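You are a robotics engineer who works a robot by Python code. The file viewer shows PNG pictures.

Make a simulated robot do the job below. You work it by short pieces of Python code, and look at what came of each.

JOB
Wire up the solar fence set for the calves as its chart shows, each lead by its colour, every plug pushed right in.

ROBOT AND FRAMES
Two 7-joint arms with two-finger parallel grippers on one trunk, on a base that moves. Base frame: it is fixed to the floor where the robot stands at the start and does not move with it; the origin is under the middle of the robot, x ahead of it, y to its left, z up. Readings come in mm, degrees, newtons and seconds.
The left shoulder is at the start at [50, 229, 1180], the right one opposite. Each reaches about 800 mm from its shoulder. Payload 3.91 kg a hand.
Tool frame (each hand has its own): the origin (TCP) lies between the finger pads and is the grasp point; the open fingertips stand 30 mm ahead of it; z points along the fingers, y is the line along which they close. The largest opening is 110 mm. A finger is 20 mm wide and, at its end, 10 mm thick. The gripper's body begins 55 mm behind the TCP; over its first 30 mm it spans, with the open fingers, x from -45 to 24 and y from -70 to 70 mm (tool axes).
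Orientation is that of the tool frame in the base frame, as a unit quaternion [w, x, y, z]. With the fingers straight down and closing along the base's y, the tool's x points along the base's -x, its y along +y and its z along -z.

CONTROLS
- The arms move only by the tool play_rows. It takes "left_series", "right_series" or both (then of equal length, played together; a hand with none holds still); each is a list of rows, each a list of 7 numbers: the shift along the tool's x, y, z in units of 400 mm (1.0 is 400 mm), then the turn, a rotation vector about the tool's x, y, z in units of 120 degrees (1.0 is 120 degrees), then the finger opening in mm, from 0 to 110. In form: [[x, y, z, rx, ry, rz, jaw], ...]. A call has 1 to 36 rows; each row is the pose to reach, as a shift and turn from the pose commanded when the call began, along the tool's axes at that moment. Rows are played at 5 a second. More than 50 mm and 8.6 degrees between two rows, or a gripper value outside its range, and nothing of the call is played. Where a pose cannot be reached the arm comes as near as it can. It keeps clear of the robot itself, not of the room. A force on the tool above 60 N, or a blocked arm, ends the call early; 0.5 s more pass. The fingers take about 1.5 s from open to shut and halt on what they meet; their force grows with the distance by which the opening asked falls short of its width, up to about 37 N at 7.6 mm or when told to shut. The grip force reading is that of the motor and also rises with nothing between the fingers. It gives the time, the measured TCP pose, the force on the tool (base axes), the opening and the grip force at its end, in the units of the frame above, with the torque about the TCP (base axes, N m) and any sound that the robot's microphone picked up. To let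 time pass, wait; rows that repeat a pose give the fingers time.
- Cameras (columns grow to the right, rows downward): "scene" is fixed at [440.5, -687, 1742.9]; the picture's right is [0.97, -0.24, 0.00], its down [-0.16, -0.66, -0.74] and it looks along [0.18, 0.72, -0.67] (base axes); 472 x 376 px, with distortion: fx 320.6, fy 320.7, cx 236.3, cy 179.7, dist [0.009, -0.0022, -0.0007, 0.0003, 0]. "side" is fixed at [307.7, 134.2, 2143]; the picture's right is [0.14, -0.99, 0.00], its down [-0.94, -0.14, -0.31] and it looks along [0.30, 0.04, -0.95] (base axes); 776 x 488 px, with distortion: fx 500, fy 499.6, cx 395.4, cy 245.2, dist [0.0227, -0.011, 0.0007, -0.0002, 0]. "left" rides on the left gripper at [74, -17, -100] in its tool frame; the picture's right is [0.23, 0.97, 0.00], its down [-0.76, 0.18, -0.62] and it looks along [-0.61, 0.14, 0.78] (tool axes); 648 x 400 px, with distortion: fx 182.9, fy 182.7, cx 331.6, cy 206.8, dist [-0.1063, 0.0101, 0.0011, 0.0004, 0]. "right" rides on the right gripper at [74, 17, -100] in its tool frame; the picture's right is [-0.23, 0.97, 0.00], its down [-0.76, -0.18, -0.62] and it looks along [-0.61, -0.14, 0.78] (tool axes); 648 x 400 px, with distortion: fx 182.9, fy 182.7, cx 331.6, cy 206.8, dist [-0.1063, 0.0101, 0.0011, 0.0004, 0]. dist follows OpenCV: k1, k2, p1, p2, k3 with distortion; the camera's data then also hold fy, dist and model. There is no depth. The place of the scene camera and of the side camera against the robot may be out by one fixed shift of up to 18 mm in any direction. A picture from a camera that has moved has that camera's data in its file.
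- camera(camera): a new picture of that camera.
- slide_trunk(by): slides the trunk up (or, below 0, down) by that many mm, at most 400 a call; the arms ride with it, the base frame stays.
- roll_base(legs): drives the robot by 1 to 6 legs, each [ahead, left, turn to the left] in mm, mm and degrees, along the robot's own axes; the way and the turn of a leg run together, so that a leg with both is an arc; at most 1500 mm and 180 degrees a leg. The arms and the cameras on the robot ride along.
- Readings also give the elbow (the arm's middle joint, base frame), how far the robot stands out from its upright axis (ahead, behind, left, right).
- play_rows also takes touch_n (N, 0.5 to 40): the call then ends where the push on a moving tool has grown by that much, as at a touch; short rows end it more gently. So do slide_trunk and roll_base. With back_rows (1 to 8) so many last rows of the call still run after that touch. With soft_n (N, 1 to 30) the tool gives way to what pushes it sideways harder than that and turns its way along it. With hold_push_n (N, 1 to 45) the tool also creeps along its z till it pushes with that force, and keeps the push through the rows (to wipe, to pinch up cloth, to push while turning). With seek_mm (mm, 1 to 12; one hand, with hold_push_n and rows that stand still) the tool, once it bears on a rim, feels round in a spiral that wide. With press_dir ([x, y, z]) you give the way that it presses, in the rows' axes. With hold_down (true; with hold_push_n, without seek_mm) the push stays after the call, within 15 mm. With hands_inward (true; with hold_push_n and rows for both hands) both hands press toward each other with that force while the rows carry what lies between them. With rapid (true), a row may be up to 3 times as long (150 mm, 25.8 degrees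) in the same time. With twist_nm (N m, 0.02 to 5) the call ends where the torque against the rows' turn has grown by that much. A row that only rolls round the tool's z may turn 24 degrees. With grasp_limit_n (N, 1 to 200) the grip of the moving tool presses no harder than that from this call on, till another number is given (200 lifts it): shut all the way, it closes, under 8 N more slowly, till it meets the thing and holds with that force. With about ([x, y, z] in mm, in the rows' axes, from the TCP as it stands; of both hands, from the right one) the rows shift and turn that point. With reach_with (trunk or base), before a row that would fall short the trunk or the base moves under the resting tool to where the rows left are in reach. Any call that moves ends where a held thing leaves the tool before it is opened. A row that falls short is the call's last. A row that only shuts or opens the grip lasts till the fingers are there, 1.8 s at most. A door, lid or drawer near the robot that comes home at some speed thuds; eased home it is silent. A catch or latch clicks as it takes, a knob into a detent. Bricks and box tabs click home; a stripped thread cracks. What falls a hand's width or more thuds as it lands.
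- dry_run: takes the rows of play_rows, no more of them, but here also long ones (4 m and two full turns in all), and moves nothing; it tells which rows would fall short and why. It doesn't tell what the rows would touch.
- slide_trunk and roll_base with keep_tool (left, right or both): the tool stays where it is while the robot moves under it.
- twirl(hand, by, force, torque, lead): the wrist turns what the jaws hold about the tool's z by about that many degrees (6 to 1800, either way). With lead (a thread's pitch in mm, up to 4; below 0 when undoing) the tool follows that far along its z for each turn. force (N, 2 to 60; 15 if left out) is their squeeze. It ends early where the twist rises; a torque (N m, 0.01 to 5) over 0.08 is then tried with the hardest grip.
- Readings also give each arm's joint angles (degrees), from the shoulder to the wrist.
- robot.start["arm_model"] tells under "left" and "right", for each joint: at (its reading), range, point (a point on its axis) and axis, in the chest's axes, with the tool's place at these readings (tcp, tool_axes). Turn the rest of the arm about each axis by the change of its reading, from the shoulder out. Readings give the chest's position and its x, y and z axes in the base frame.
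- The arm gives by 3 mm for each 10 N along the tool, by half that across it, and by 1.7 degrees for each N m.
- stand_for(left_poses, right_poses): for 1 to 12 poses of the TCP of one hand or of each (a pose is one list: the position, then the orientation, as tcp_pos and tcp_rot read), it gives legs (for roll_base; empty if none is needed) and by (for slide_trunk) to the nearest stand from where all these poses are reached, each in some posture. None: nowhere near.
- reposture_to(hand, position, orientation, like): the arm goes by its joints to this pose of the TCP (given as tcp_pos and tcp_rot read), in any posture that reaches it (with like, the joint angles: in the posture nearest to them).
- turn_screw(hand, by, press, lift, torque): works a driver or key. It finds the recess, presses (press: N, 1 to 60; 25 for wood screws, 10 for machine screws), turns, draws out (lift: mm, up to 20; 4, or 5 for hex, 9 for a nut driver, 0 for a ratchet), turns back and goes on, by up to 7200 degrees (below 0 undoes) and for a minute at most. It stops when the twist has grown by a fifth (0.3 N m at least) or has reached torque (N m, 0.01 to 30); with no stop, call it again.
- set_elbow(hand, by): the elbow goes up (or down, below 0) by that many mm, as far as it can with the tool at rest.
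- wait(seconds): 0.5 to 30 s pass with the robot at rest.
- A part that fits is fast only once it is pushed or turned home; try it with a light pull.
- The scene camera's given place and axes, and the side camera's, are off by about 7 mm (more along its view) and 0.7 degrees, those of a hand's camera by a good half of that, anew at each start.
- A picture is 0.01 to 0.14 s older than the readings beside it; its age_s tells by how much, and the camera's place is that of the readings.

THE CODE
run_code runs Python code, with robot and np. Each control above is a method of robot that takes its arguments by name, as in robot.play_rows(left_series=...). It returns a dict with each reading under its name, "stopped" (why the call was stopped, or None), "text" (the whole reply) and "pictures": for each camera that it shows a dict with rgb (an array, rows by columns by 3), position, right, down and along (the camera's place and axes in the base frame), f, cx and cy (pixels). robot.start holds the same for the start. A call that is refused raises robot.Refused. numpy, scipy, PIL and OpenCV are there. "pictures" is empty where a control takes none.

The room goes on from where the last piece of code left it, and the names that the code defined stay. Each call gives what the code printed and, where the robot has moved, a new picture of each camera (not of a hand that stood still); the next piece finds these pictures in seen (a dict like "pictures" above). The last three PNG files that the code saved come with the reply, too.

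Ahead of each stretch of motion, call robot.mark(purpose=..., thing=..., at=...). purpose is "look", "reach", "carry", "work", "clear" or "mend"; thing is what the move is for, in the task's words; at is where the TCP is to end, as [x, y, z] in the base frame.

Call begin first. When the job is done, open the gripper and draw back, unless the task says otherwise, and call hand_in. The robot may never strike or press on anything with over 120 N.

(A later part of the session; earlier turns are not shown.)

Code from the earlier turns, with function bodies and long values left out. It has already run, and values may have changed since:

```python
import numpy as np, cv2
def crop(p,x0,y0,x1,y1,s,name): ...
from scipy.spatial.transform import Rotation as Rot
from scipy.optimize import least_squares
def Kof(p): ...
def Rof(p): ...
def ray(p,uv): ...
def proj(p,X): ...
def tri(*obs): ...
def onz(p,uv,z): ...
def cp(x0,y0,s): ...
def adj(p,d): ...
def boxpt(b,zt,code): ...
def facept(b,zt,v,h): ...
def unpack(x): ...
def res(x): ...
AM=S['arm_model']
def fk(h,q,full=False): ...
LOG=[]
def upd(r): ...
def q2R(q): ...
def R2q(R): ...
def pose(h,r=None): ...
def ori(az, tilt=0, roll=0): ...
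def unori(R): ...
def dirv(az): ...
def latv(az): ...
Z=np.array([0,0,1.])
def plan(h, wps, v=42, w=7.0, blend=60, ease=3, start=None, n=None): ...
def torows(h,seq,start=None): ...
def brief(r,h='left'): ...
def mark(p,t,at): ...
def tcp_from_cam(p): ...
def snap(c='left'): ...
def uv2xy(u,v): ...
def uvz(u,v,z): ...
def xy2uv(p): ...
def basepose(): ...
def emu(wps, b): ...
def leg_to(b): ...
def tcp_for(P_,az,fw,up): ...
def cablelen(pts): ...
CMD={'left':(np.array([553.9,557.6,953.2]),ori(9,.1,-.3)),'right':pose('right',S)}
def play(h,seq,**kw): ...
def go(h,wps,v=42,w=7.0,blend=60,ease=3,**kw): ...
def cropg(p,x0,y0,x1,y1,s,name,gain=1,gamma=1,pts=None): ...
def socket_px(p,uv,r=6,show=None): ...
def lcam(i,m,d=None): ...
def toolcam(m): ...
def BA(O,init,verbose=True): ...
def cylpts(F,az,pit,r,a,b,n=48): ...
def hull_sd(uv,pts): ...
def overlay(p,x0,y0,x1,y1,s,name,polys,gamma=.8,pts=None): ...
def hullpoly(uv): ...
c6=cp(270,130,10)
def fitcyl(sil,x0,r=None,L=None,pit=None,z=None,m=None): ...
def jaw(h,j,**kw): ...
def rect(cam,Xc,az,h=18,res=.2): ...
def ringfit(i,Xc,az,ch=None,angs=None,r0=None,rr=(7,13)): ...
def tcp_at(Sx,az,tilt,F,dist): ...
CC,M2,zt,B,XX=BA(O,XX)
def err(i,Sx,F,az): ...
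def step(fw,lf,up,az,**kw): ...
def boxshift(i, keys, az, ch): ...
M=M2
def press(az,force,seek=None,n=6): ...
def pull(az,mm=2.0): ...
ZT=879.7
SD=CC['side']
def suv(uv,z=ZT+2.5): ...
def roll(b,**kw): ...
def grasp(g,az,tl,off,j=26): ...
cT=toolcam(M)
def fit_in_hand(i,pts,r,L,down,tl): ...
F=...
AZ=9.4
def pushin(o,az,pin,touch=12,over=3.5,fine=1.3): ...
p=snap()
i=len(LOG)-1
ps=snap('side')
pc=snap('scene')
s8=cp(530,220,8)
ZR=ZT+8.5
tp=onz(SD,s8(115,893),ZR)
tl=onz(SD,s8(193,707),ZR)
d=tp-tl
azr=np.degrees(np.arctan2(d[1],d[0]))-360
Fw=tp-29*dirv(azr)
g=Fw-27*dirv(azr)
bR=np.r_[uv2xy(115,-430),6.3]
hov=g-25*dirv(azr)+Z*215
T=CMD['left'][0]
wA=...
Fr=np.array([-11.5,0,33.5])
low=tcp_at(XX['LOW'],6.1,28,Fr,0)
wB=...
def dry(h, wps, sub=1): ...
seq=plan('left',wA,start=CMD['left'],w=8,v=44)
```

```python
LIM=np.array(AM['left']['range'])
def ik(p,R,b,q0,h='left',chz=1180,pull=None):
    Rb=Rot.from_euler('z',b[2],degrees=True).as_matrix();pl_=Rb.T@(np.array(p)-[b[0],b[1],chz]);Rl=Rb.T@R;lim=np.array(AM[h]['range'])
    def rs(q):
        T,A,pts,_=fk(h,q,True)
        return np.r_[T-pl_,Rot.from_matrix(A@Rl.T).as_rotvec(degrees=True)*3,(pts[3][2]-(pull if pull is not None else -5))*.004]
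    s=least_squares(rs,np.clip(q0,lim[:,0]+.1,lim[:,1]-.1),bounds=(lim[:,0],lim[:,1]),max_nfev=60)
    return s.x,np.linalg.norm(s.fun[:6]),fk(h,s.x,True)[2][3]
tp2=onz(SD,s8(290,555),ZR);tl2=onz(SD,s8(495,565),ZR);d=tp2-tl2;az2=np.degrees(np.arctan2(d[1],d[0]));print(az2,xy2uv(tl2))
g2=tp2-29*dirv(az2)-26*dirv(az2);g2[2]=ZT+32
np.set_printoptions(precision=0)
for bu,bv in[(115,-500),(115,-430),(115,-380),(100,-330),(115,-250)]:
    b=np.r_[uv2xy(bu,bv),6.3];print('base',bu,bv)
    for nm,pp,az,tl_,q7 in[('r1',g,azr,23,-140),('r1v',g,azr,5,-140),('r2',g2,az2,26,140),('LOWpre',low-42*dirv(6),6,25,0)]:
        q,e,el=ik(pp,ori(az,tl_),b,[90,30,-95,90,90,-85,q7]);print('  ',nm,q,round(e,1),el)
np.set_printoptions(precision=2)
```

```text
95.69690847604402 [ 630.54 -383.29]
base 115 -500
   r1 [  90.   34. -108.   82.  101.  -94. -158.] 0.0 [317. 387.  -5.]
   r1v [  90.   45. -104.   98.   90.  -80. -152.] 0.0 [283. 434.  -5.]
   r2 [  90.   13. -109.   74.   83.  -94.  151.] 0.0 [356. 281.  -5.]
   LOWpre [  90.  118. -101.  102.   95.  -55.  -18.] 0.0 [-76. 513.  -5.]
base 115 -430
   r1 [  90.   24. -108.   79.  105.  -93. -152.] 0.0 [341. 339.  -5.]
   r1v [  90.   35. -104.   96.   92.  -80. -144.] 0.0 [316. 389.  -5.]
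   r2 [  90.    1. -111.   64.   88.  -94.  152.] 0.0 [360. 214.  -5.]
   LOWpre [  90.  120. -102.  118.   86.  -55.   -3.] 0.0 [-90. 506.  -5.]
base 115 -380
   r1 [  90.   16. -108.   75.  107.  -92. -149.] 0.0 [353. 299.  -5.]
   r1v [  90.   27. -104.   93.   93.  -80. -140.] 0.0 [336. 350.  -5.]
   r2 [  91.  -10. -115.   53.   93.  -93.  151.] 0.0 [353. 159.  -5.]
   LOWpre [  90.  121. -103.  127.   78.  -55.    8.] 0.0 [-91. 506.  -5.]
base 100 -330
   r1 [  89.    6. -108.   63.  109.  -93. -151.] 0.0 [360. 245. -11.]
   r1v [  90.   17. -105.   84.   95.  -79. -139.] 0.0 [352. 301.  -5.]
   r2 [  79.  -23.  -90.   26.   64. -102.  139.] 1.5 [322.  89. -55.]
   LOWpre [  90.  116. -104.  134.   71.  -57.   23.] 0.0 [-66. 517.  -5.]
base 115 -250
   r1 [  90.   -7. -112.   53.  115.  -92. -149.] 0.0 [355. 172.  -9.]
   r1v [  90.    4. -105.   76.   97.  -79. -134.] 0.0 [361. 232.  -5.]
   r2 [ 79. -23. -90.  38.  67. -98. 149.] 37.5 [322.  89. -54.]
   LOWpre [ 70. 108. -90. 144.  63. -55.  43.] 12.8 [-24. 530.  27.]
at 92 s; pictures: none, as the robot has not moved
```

```python
TLr=24
bR=np.r_[uv2xy(110,-395),6.3]
g=Fw-28*dirv(azr);g[2]=ZT+32.3
hov=g-20*dirv(azr)+Z*205
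wA=[(T-6*dirv(AZ)+Z*50,(AZ,5),30),(T-15*dirv(AZ)+Z*160,(-15,5),30),(uvz(570,250,1125),(-95,5),30)]+emu([(hov,(azr+15,8),30)],bR)
Fr=ori(0,TLr).T@np.array([28,0,-23.8])
low=tcp_at(XX['LOW'],6.1,TLr,Fr,0)
wB=[(g-20*dirv(azr)+Z*55,(azr,TLr),30),(g,(azr,TLr),30),(g+Z*110,(azr+40,15),0),(uvz(490,-110,1030),(-80,10),0),(uvz(410,10,1020),(-10,10),0),(low-62*dirv(6)-50*latv(6)+Z*25,(6,20),0),(low-42*dirv(6),(6,TLr),0),(low,(6,TLr),0)]
dry('left',wA+emu(wB,bR))
seq=plan('left',wA,start=CMD['left'],w=8,v=44);print(len(seq))
print(robot.dry_run(left_series=torows('left',seq,CMD['left']))['text'])
for p_,R_,j in seq[::2]:print(xy2uv(p_),p_[2].round(),unori(R_))
```

```text
16 left hand would fall short: row 6, 7, 8, 9 (row 6: joint 3, 7 at its end (1 is at the shoulder); short by 11.0 mm and 32.0 degrees; another posture of the arm reaches the last pose; with reach_with the robot looks for a place from which the rows are in reach)
28
left hand would fall short: row 26, 27, 28 (row 26: joint 3, 7 at its end (1 is at the shoulder); short by 2.0 mm and 39.0 degrees; another posture of the arm reaches the last pose; with reach_with the robot looks for a place from which the rows are in reach)
[601.84 456.01] 965.0 [9.54 4.9  1.2 ]
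[594.81 455.63] 1035.0 [1.66 5.   0.04]
[589.47 446.59] 1091.0 [-13.76   5.     0.  ]
[585.33 417.57] 1111.0 [-29.18   5.     0.  ]
[581.68 379.31] 1116.0 [-44.61   5.     0.  ]
[578.11 339.73] 1119.0 [-60.03   5.     0.  ]
[574.64 300.19] 1122.0 [-75.46   5.01   0.  ]
[573.67 261.5 ] 1123.0 [-90.88   5.14   0.  ]
[575.97 223.93] 1124.0 [-106.3     5.45    0.  ]
[581.31 187.41] 1123.0 [-121.72    5.91    0.  ]
[587.83 151.3 ] 1121.0 [-137.13    6.43    0.  ]
[594.36 115.19] 1120.0 [-152.55    6.95    0.  ]
[600.88  79.08] 1118.0 [-167.97    7.48    0.  ]
[606.32  48.99] 1117.0 [179.19   7.91   0.  ]
at 92 s; pictures: scene, side
```

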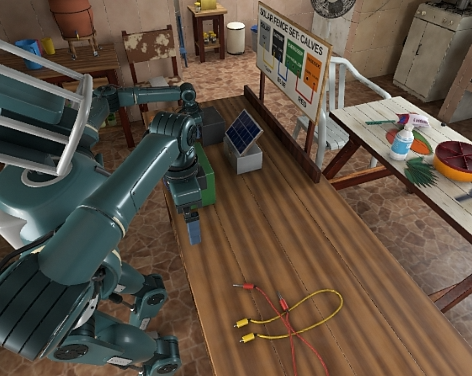

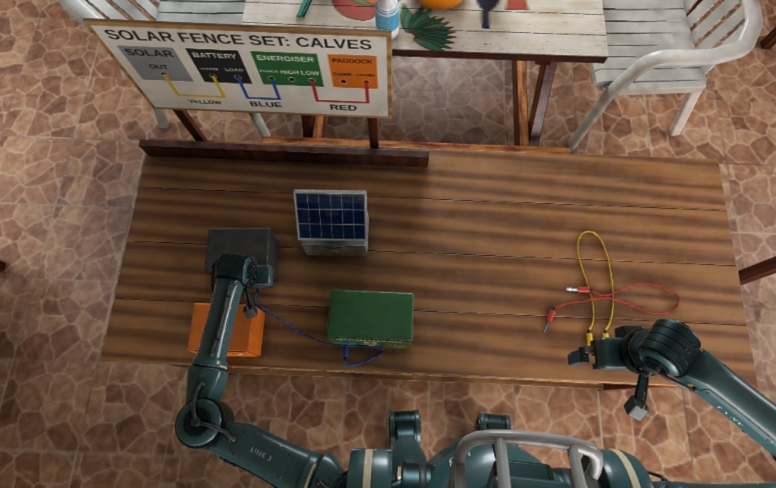

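```python
def torows(h,seq,start=None):
    p0,R0=start or pose(h);out=[];prev=np.zeros(3)
    for p,R,j in seq:
        rv=Rot.from_matrix(R0.T@R).as_rotvec(degrees=True);n=np.linalg.norm(rv)
        if n>90:
            alt=rv*(1-360/n)
            if np.linalg.norm(alt-prev)<np.linalg.norm(rv-prev):rv=alt
        prev=rv;out.append([float(x) for x in np.r_[R0.T@(p-p0)/400,rv/120,np.clip(j,0,110)]])
    return out
dry('left',wA+emu(wB,bR))
rows=torows('left',seq,CMD['left']);print(np.array(rows)[-5:]);print(robot.dry_run(left_series=rows)['text'])
```

```text
16 every row is in reach
[[ 0.03 -0.88 -0.45  0.15 -0.02  1.41 30.  ]
 [ 0.02 -0.93 -0.45  0.16 -0.02  1.47 30.  ]
 [ 0.02 -0.97 -0.45  0.17 -0.02  1.53 30.  ]
 [ 0.01 -1.   -0.45  0.17 -0.02  1.58 30.  ]
 [ 0.01 -1.02 -0.45  0.18 -0.02  1.6  30.  ]]
every row is in reach
at 92 s; pictures: scene, side
```

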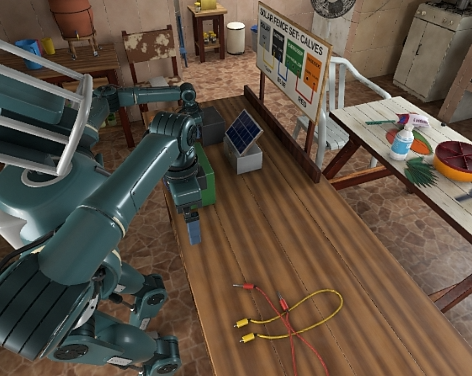

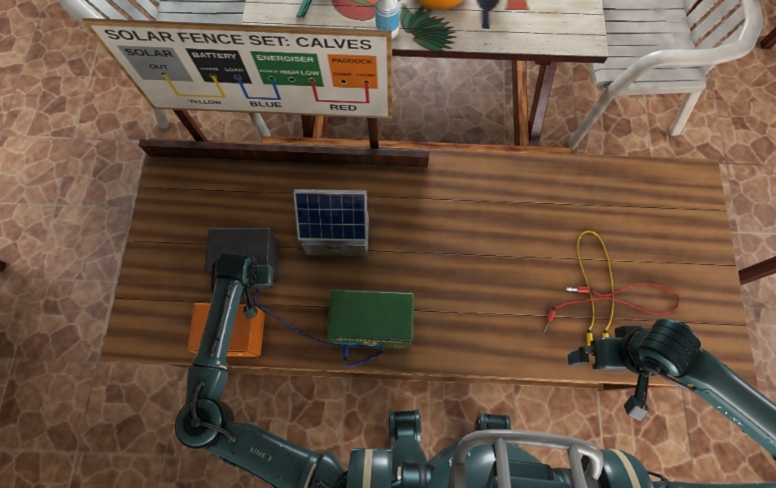

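```python
print(np.abs(np.linalg.norm(np.diff(np.array(rows)[:,3:6],axis=0),axis=1)*120).max())
p0,R0=CMD['left']
mark('clear','blue lead',wA[1][0])
r=play('left',[(p0+.8*dirv(AZ),R0,30)])
mark('reach','red lead',g)
r=go('left',wA,w=7.9,v=44)
r=roll(bR)
p=snap();cropg(p,220,20,460,240,5,'a.png',gamma=.8,pts=proj(lcam(len(LOG)-1,M),[tp,tl]))
ps=snap('side');cropg(ps,180,200,430,390,5,'b.png',gamma=.8)
```

```text
7.717838121334938
t 93.0 stopped: None | tcp [549.9 520.3 950.6] ori [9.72 4.75 1.67] F [0.6, -0.2, 0.3] T [0.02, -0.01, -0.02] gap 29.4 grip 0.0 q [82.1, 72.3, -86.5, 77.0, 86.1, -81.1, 7.9] elbow [234.7, 481.1, 1165.0]
   > left joints allow a turn about the tool's z of: [180.0, -160.0]
t 99.0 stopped: None | tcp [ 600.1  110.9 1115.5] ori [176.66   7.81  -0.12] F [-0.5, 0.5, 1.4] T [0.01, 0.04, 0.05] gap 29.4 grip 0.1 q [105.5, 24.8, -89.6, 81.0, 108.8, -104.4, -131.6] elbow [423.4, 328.1, 1254.2]
   > left joints allow a turn about the tool's z of: [40.0, -330.0]
t 102.7 stopped: None | tcp [ 620.1 -221.6 1115.3] ori [176.2    7.81  -0.09] F [0.6, -0.6, -1.2] T [0.02, -0.01, -0.03] gap 29.4 grip 0.0 q [105.5, 24.9, -89.5, 81.1, 108.8, -104.3, -131.4] elbow [444.4, -2.1, 1252.7]
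base [ 150.5 -379.1    6. ] [ 107.99 -393.33] chest [153.8, -379.3, 1174.6]
LOG 27 [ 619.01 -221.22 1116.41] [176.2    7.77  -0.06]
at 103 s; pictures: scene, right, left, side, a.png, b.png
```

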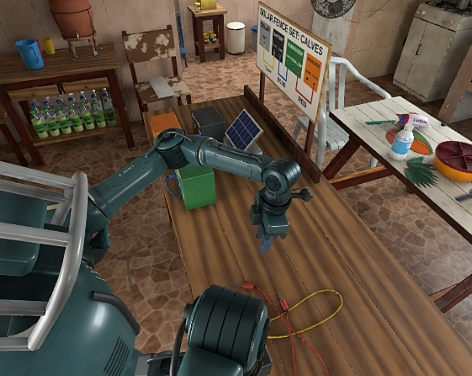

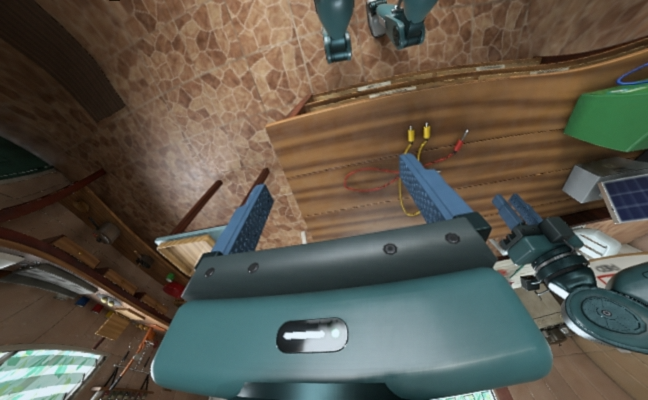

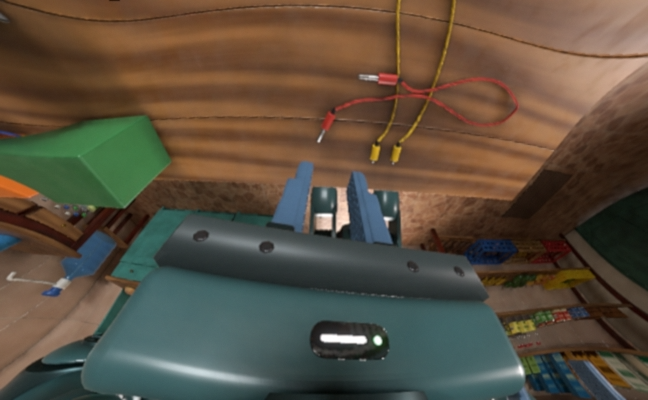

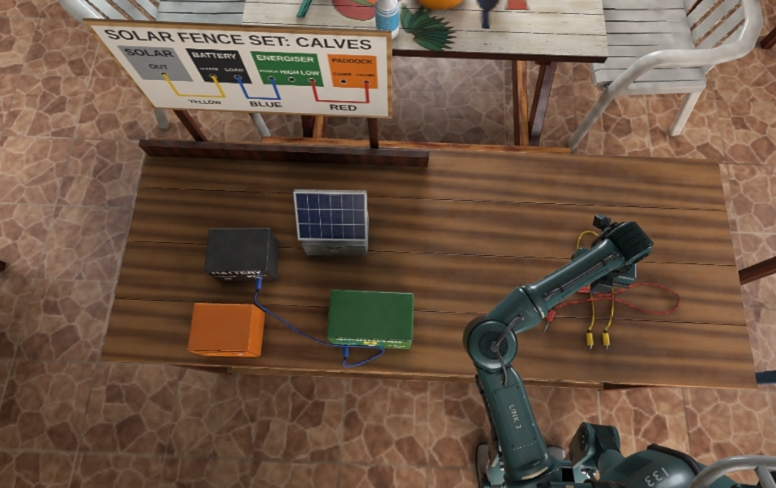

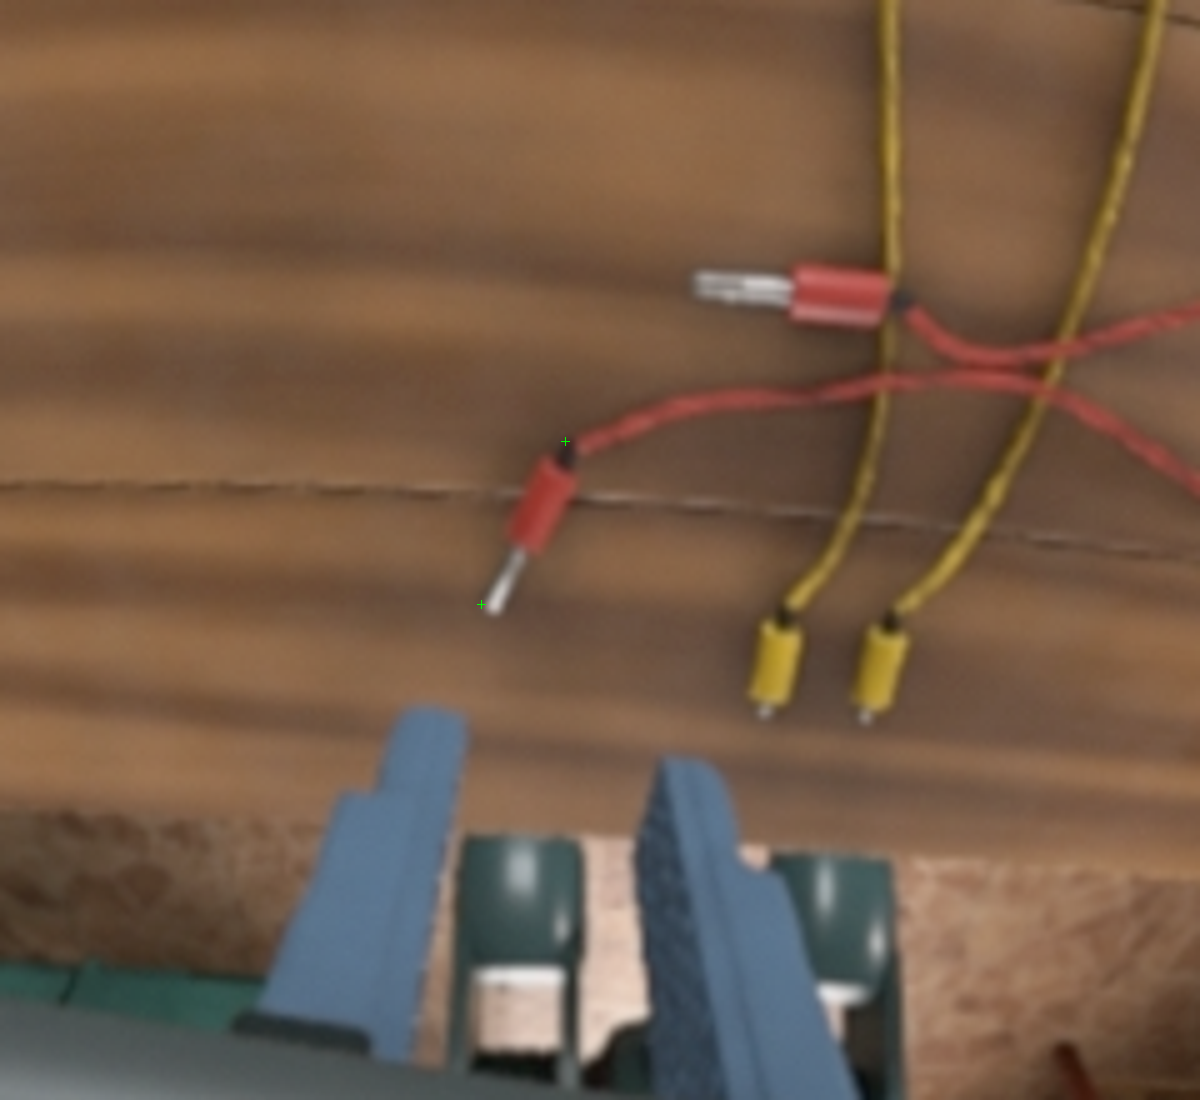

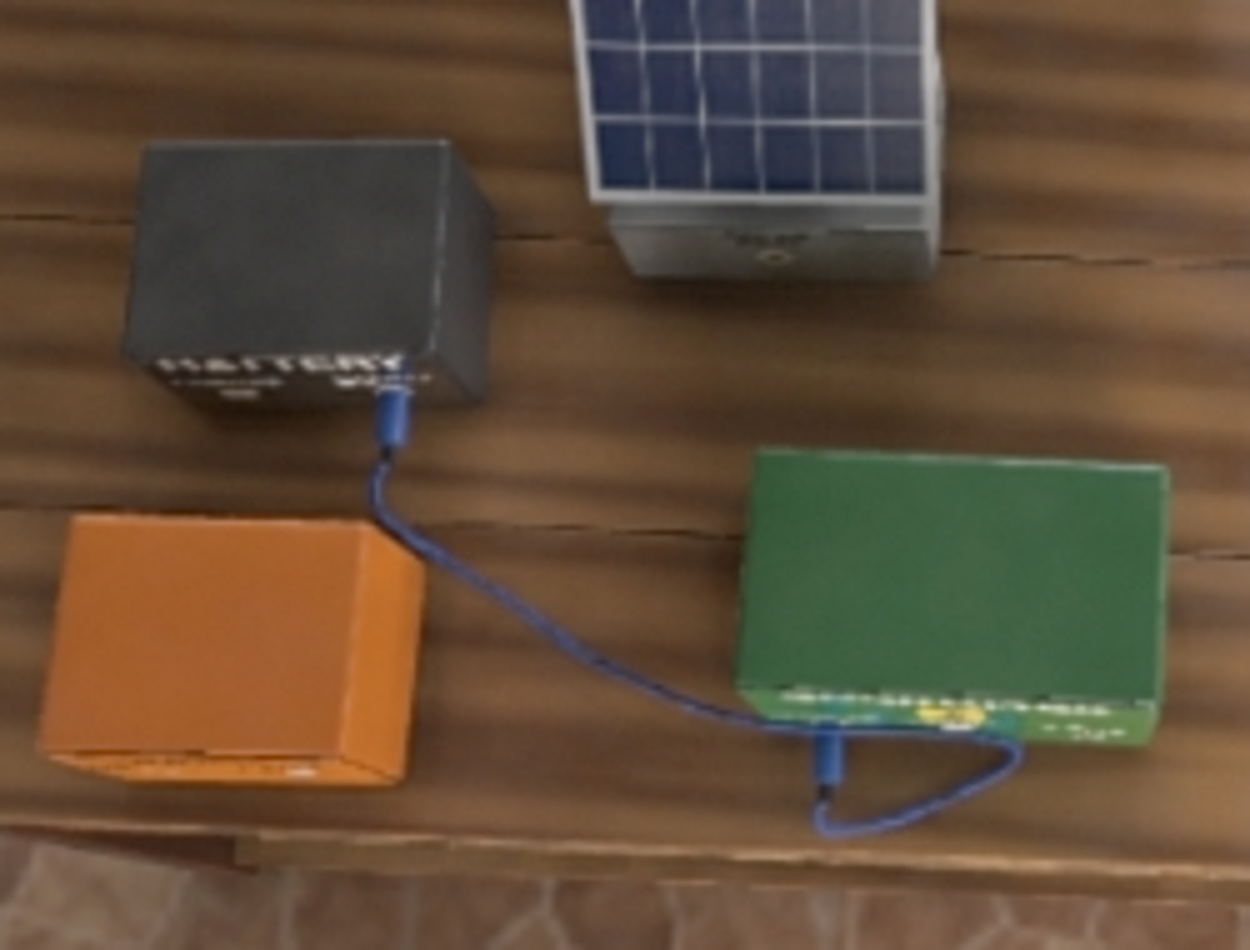

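```python
c=lcam(27,M);a27=cp(220,20,5);tp=onz(c,a27(493,610),ZR);tl=onz(c,a27(572,445),ZR);d=tp-tl;azr=np.degrees(np.arctan2(d[1],d[0]));print(tp,tl,azr)
g=tp-57*dirv(azr);g[2]=ZT+32.3
mark('reach','red lead',g)
r=go('left',[(g-18*dirv(azr)+Z*48,(azr,TLr),30)],v=35)
p=snap();cropg(p,260,100,410,240,8,'a.png',gamma=.8)
```

```text
[ 544.8  -202.44  888.2 ] [ 607.53 -221.64  888.2 ] 162.98037165444416
t 104.7 stopped: None | tcp [ 618.7 -221.1  958.6] ori [163.06  23.81  -0.07] F [-0.1, -0.2, 0.4] T [-0.03, -0.03, -0.01] gap 29.4 grip 0.1 q [89.8, 17.0, -98.0, 69.7, 104.3, -103.2, -150.0] elbow [474.8, -43.0, 1169.7]
   > left joints allow a turn about the tool's z of: [20.0, -340.0]
LOG 28 [ 617.39 -220.14  959.87] [162.84  23.81  -0.1 ]
at 105 s; pictures: scene, left, side, a.png
```

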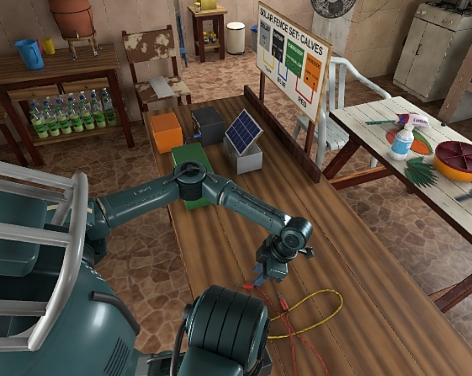

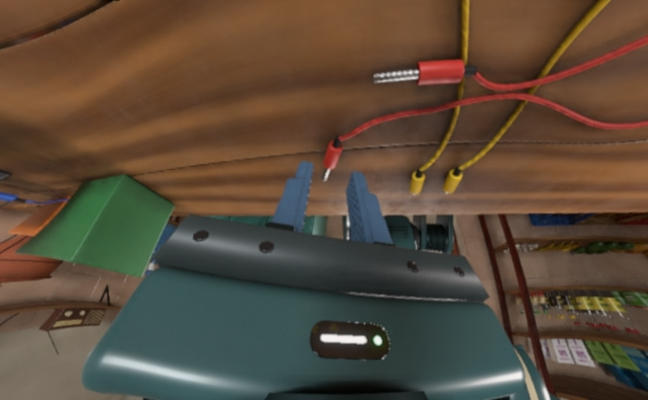

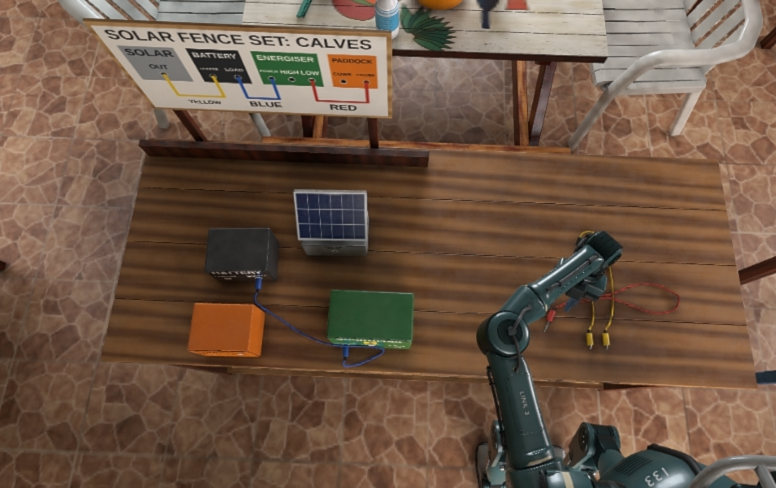

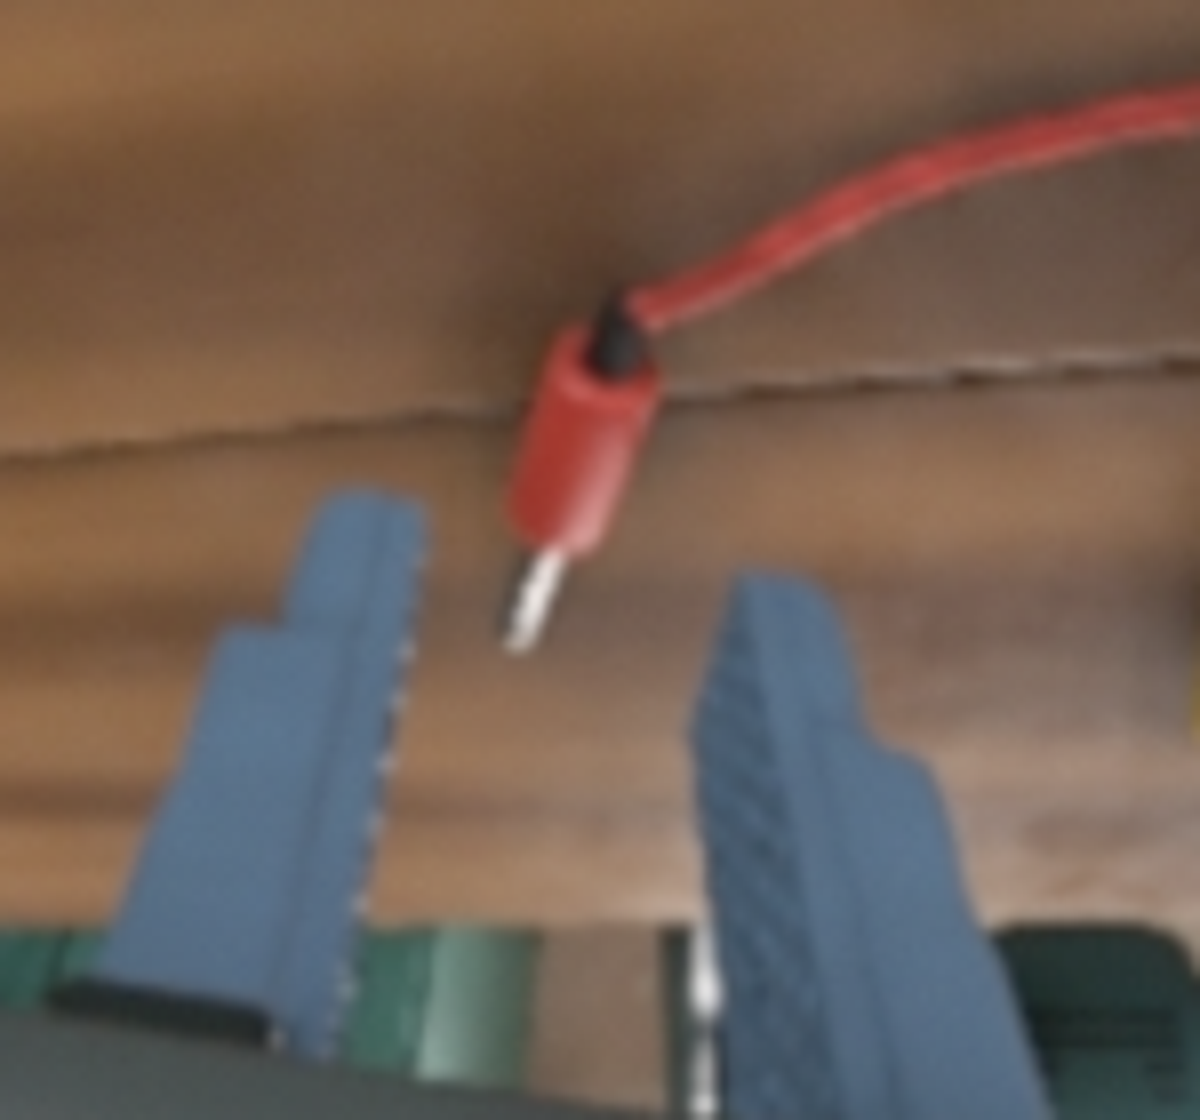

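```python
c28=cp(260,100,8)
sil={28:[c28(*u) for u in[(548,358),(528,430),(508,500),(513,535),(585,557),(602,545),(630,470),(655,405),(663,378),(568,325)]],
     27:[a27(*u) for u in[(540,462),(522,500),(509,535),(535,555),(545,548),(563,515),(580,478)]]}
xb=fitcyl(sil,[572,-211,887.5,azr,0,7.5,28],pit=0)
c=lcam(28,M)
print('tip',tri((c,c28(513,648)),(lcam(27,M),a27(490,610))),'tail',tri((c,c28(625,305)),(lcam(27,M),a27(572,445))))
cropg(LOG[28],365,45,495,105,11,'b.png',gamma=.8)
Pw,d=cylpts(xb[:3],xb[3],xb[4],xb[5],0,-xb[6]);Pp,_=cylpts(xb[:3],xb[3],xb[4],3.1,0,29)
overlay(LOG[28],300,120,370,190,12,'a.png',[hullpoly(proj(c,Pw)),proj(c,Pw[48:]),hullpoly(proj(c,Pp))])
```

```text
rms 2.0446382918937216 [ 566.87 -207.34  884.04  162.32    0.      7.23   30.84]
tip (array([ 547.  , -200.31,  892.1 ]), array([1.22, 1.22])) tail (array([ 607.85, -220.67,  888.2 ]), array([1.01, 1.01]))
at 105 s; pictures: b.png, a.png
```

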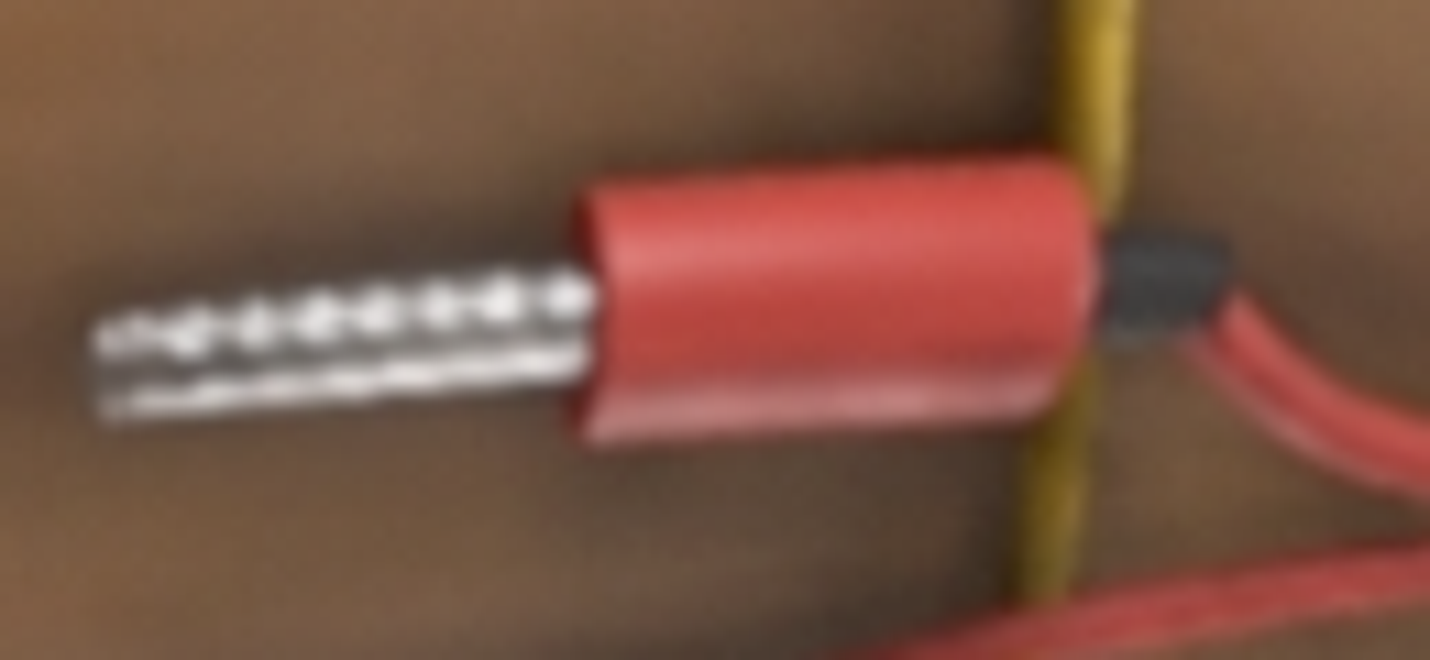

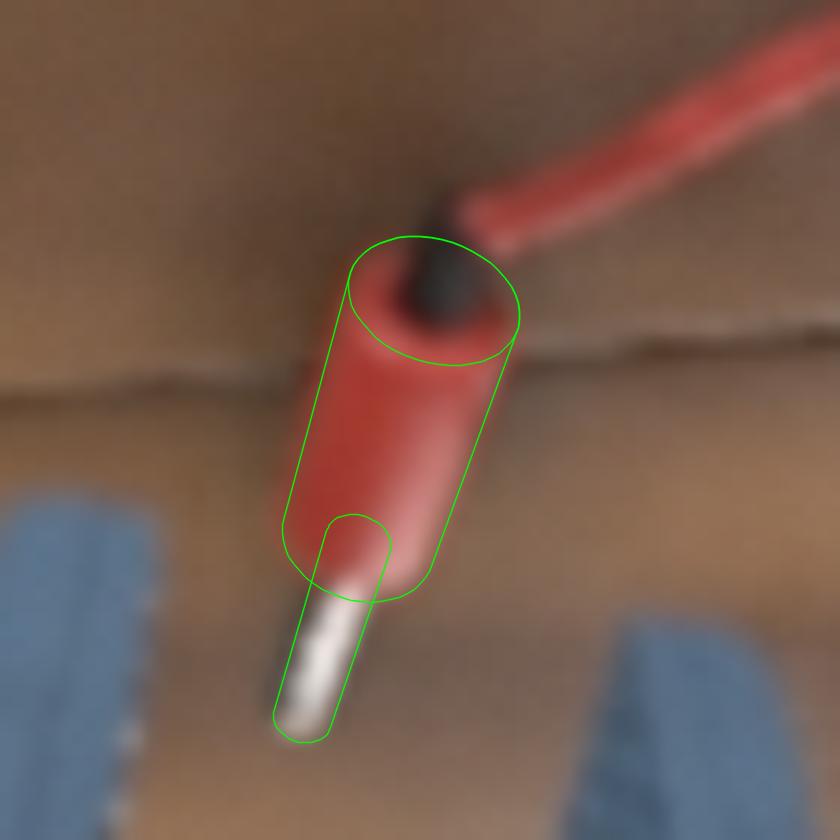

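```python
xb=fitcyl({28:sil[28]},xb,r=7.5,L=28,pit=0,z=887.3)
azr=xb[3];g=xb[:3]-27.5*dirv(azr);g[2]=ZT+32.3
off=CMD['left'][0]-(LOG[28]['tcp'][0]+pose('left')[0])/2;print(g,off)
g[:2]+=((pose('left')[0]-LOG[28]['tcp'][0])/2)[:2]
mark('reach','red lead',g)
r=grasp(g,azr,TLr,off,28)
p=snap();cropg(p,270,130,390,240,10,'a.png',gamma=.8)
```

```text
rms 0.6235001979557973 [ 571.31 -208.09  887.28  162.48    0.06    7.41   28.05]
[ 597.53 -216.37  912.  ] [-1.53 -3.77  0.77]
t 106.3 stopped: None | tcp [ 597.7 -218.3  918.3] ori [162.56  23.86  -0.2 ] F [0.5, 0.2, -0.6] T [-0.03, -0.03, 0.04] gap 28.0 grip 0.1 q [85.8, 19.7, -99.0, 75.3, 101.4, -99.1, -147.7] elbow [465.8, -29.0, 1151.5]
   > left joints allow a turn about the tool's z of: [20.0, -330.0]
dev [-0.49 -1.45  0.3 ]
t 107.3 stopped: None | tcp [ 598.4 -217.2  911.5] ori [162.59  23.59  -0.12] F [0.2, 0.8, 1.0] T [0.0, -0.01, 0.02] gap 28.0 grip 0.1 q [85.1, 19.5, -99.2, 74.8, 100.9, -98.6, -148.0] elbow [467.2, -31.1, 1144.7]
   > left joints allow a turn about the tool's z of: [20.0, -330.0]
t 108.1 stopped: None | tcp [ 598.4 -217.3  911.6] ori [162.59  23.59  -0.12] F [1.2, 0.2, 1.4] T [0.02, 0.0, 0.0] gap 12.3 grip 36.6 q [85.1, 19.5, -99.2, 74.8, 100.9, -98.6, -148.0] elbow [464.6, -29.7, 1146.5]
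   > left joints allow a turn about the tool's z of: [20.0, -330.0]
LOG 29 [ 597.82 -216.54  912.26] [162.56  23.65  -0.03]
at 108 s; pictures: scene, left, side, a.png
```

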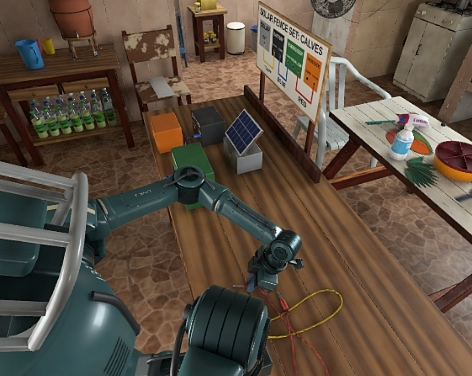

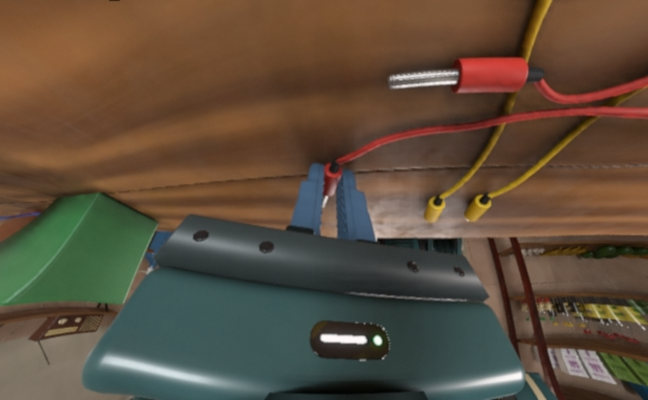

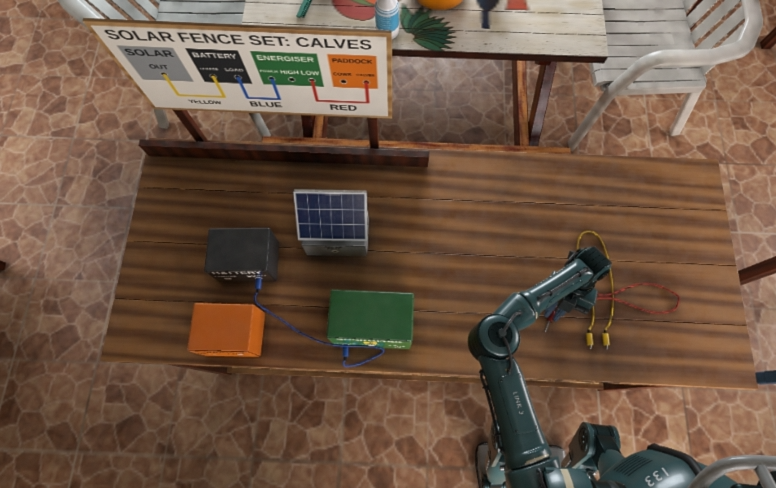

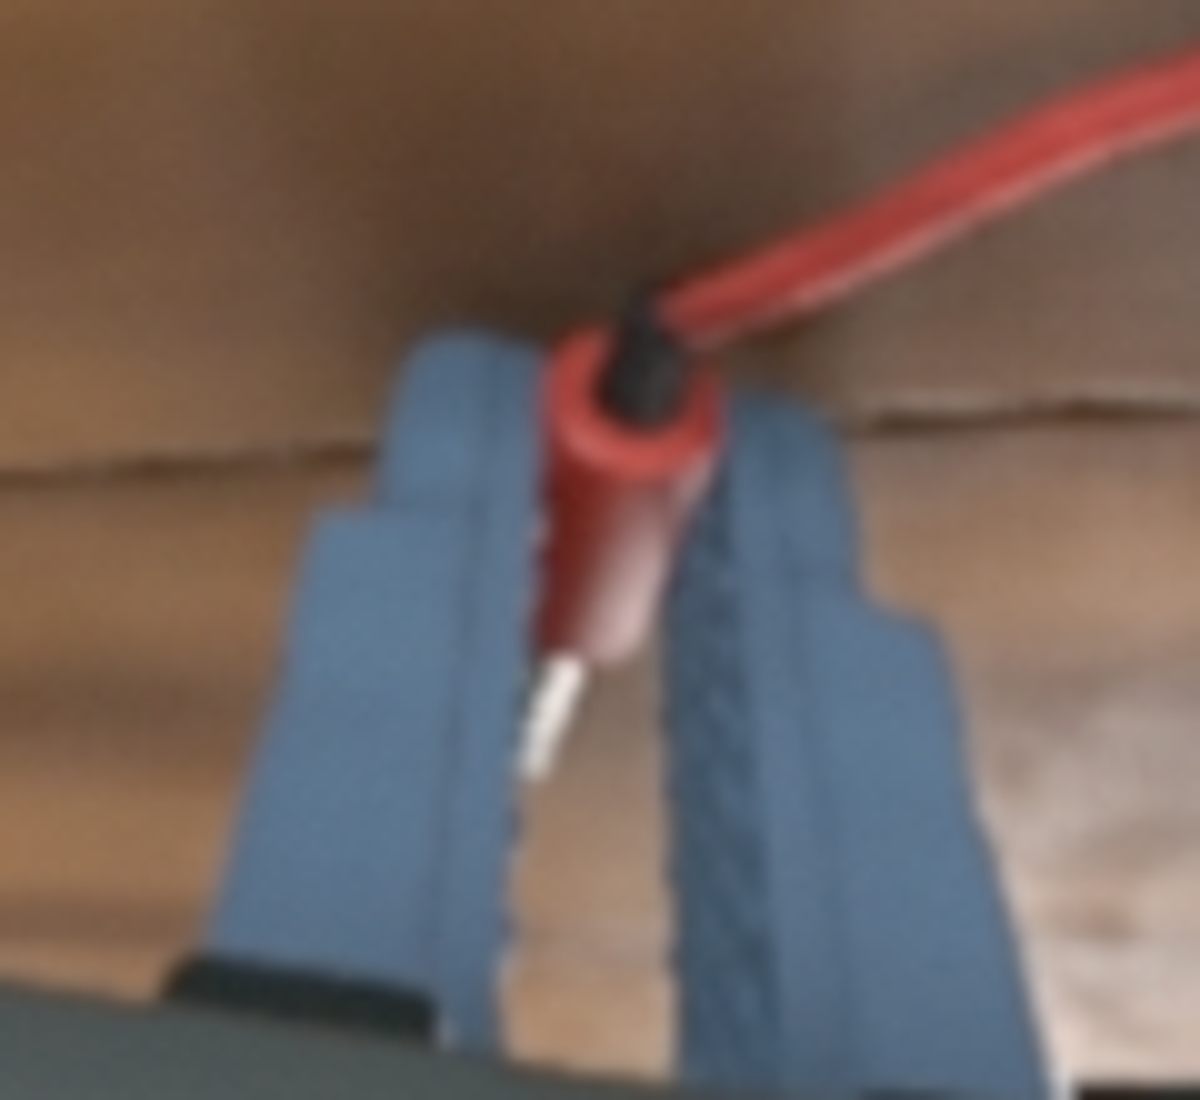

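```python
TL=23.65;Tz=(LOG[29]['tcp'][0][2]+pose('left')[0][2])/2
F=fit_in_hand(29,[c6(*u) for u in[(545,378),(556,345),(595,324),(722,400),(712,365),(715,445),(660,600),(640,650),(605,664)]],6.8,28,Tz-886.7,TL)
T=CMD['left'][0]
w=[(T+Z*100,(190,18),0),(uvz(545,-175,1100),(270,8),0),(uvz(425,-30,1050),(342,10),0),(uvz(388,48,985),(366.1,21),0)]
seq=plan('left',w,w=7.9,v=38,start=CMD['left']);print(len(seq))
d=robot.dry_run(left_series=torows('left',seq,CMD['left']))['text'];print(d)
if 'every row' in d:
    mark('carry','red lead',tcp_at(XX['LOW'],6.1,TL,F,0))
    r=play('left',seq)
    p=snap();cropg(p,280,110,500,250,7,'a.png',gamma=.8,pts=proj(lcam(len(LOG)-1,M),[XX[k] for k in('LOW','HIGH','POWER')]))
```

```text
fw,left,down,pitch [26.65 -0.05 25.06  1.37] F [-14.36  -0.05  33.64] rms 0.9094627929726172
29
every row is in reach
t 114.4 stopped: None | tcp [379.6  91.1 983.8] ori [ 6.   21.13  0.28] F [0.7, -0.5, -0.1] T [0.02, -0.01, 0.0] gap 12.3 grip 36.9 q [107.5, 121.2, -104.3, 136.1, 78.2, -76.7, 15.9] elbow [15.5, 114.4, 1131.0]
   > left joints allow a turn about the tool's z of: [190.0, -160.0]
LOG 30 [379.99  92.49 984.75] [ 5.97 20.98  0.4 ]
at 114 s; pictures: scene, left, side, h.png, a.png
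```

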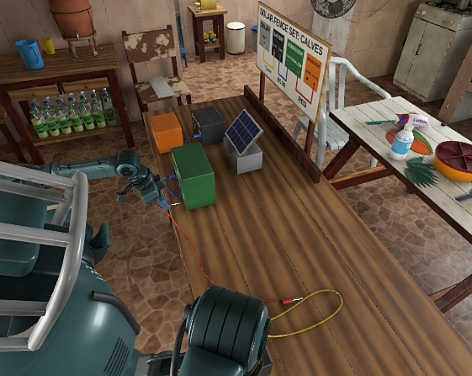

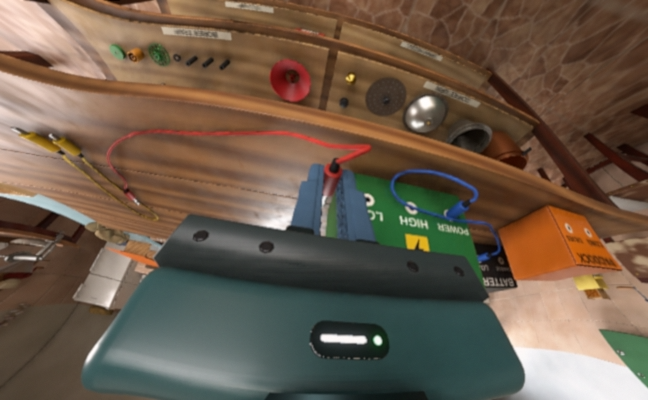

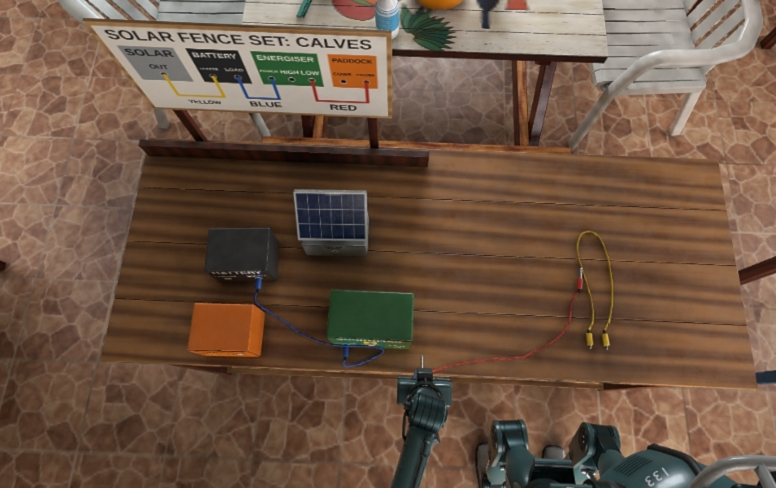

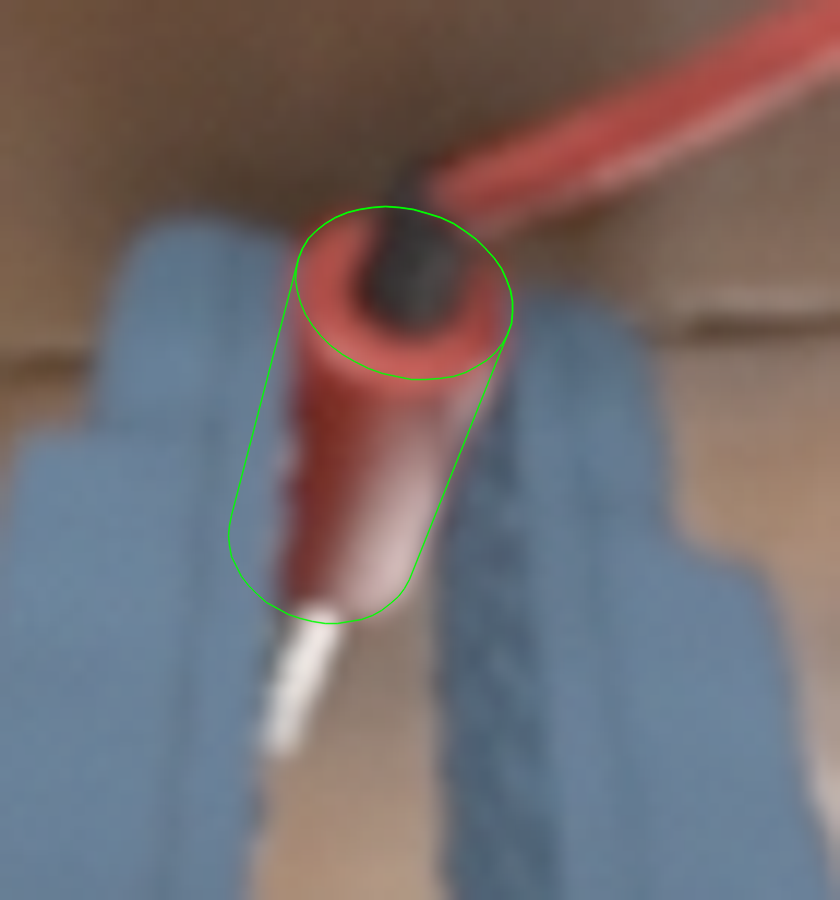

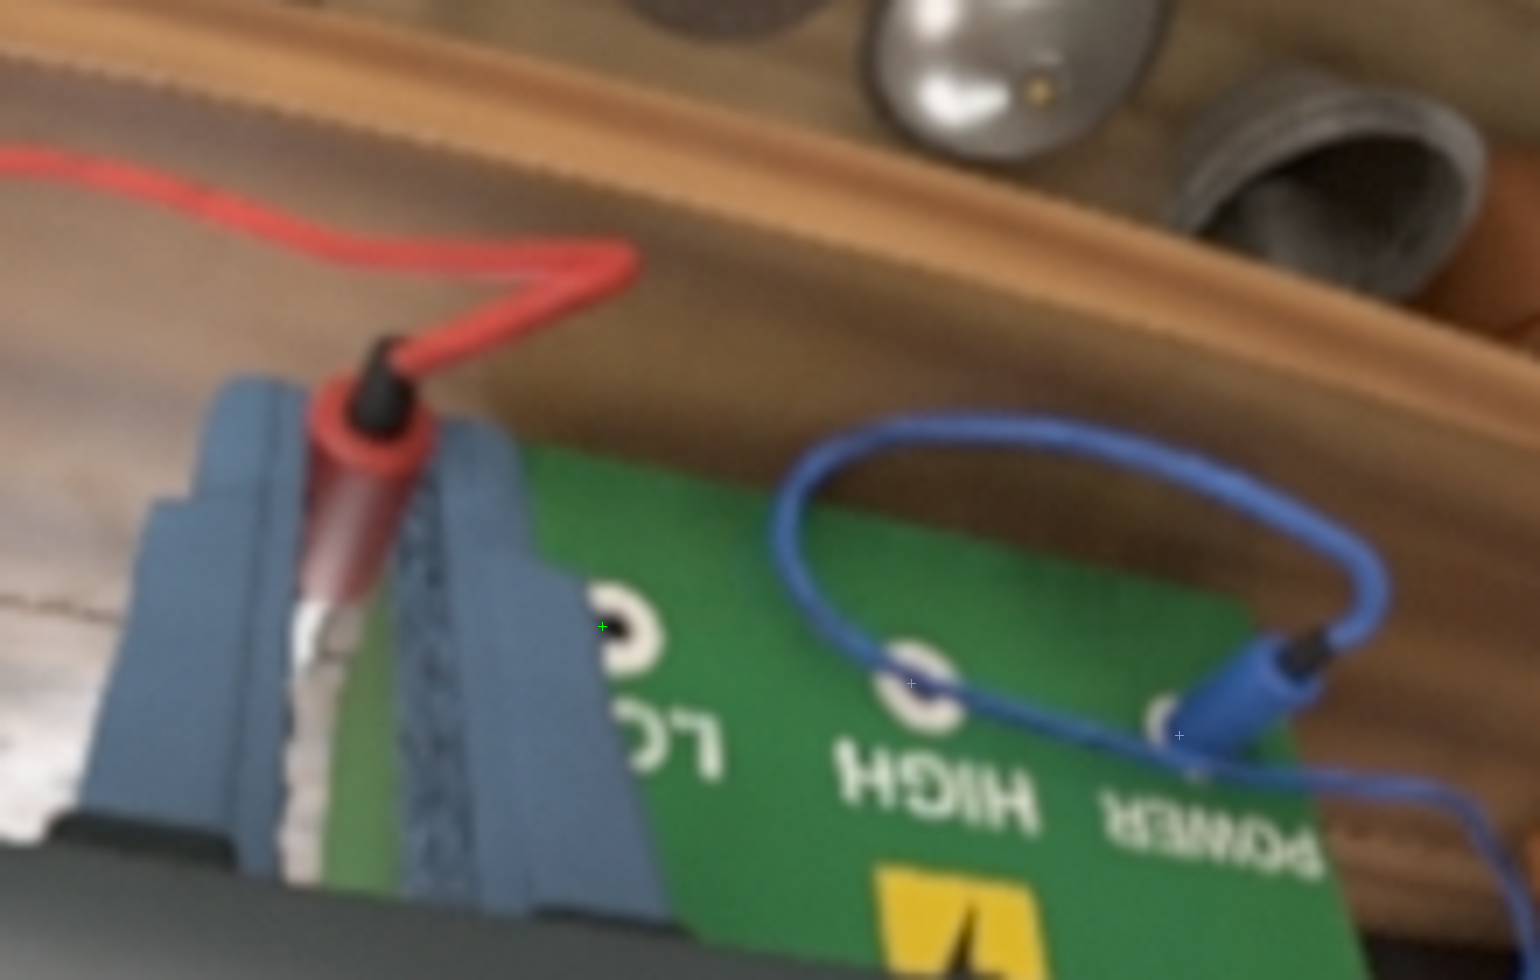

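```python
AZ=6.1
o_,d_=ray(cT,c6(532,778));Rr=ori(0,TL);o_=Rr@o_;d_=Rr@d_
for fw in(55,56.6,58): print(fw,o_+d_*(fw-o_[0])/d_[0])
off=CMD['left'][0]-(LOG[30]['tcp'][0]+pose('left')[0])/2;print(off)
e=tcp_at(XX['LOW'],AZ,TL,F,37)+off*.7
mark('carry','red lead',e)
r=go('left',[(e-6*dirv(AZ)-15*latv(AZ)+Z*6,(AZ,TL,-.2),0),(e,(AZ,TL,-.2),0)],v=16,blend=20)
p=snap();i=len(LOG)-1;err(i,XX['LOW'],F,AZ)
cropg(p,290,140,430,240,10,'a.png',gamma=.8,pts=proj(lcam(i,M),[XX[k] for k in('LOW','HIGH','POWER')]))
```

```text
55 [ 55.     1.73 -22.54]
56.6 [ 56.6    1.9  -23.39]
58 [ 58.     2.05 -24.13]
[ 0.59 -1.51  0.72]
t 116.2 stopped: None | tcp [390.3 151.1 946.7] ori [ 5.96 24.03 -0.1 ] F [-0.2, -0.3, -0.6] T [-0.01, -0.03, 0.03] gap 12.3 grip 36.8 q [107.8, 121.5, -110.9, 123.5, 77.9, -66.5, 3.8] elbow [13.5, 113.1, 1125.8]
   > left joints allow a turn about the tool's z of: [170.0, -170.0]
LOG 31 [389.7  151.08 947.2 ] [ 5.96 23.96 -0.24]
socket from plug front (ahead,left,up) [35.91 -0.07  0.46]
at 116 s; pictures: scene, left, side, a.png
```

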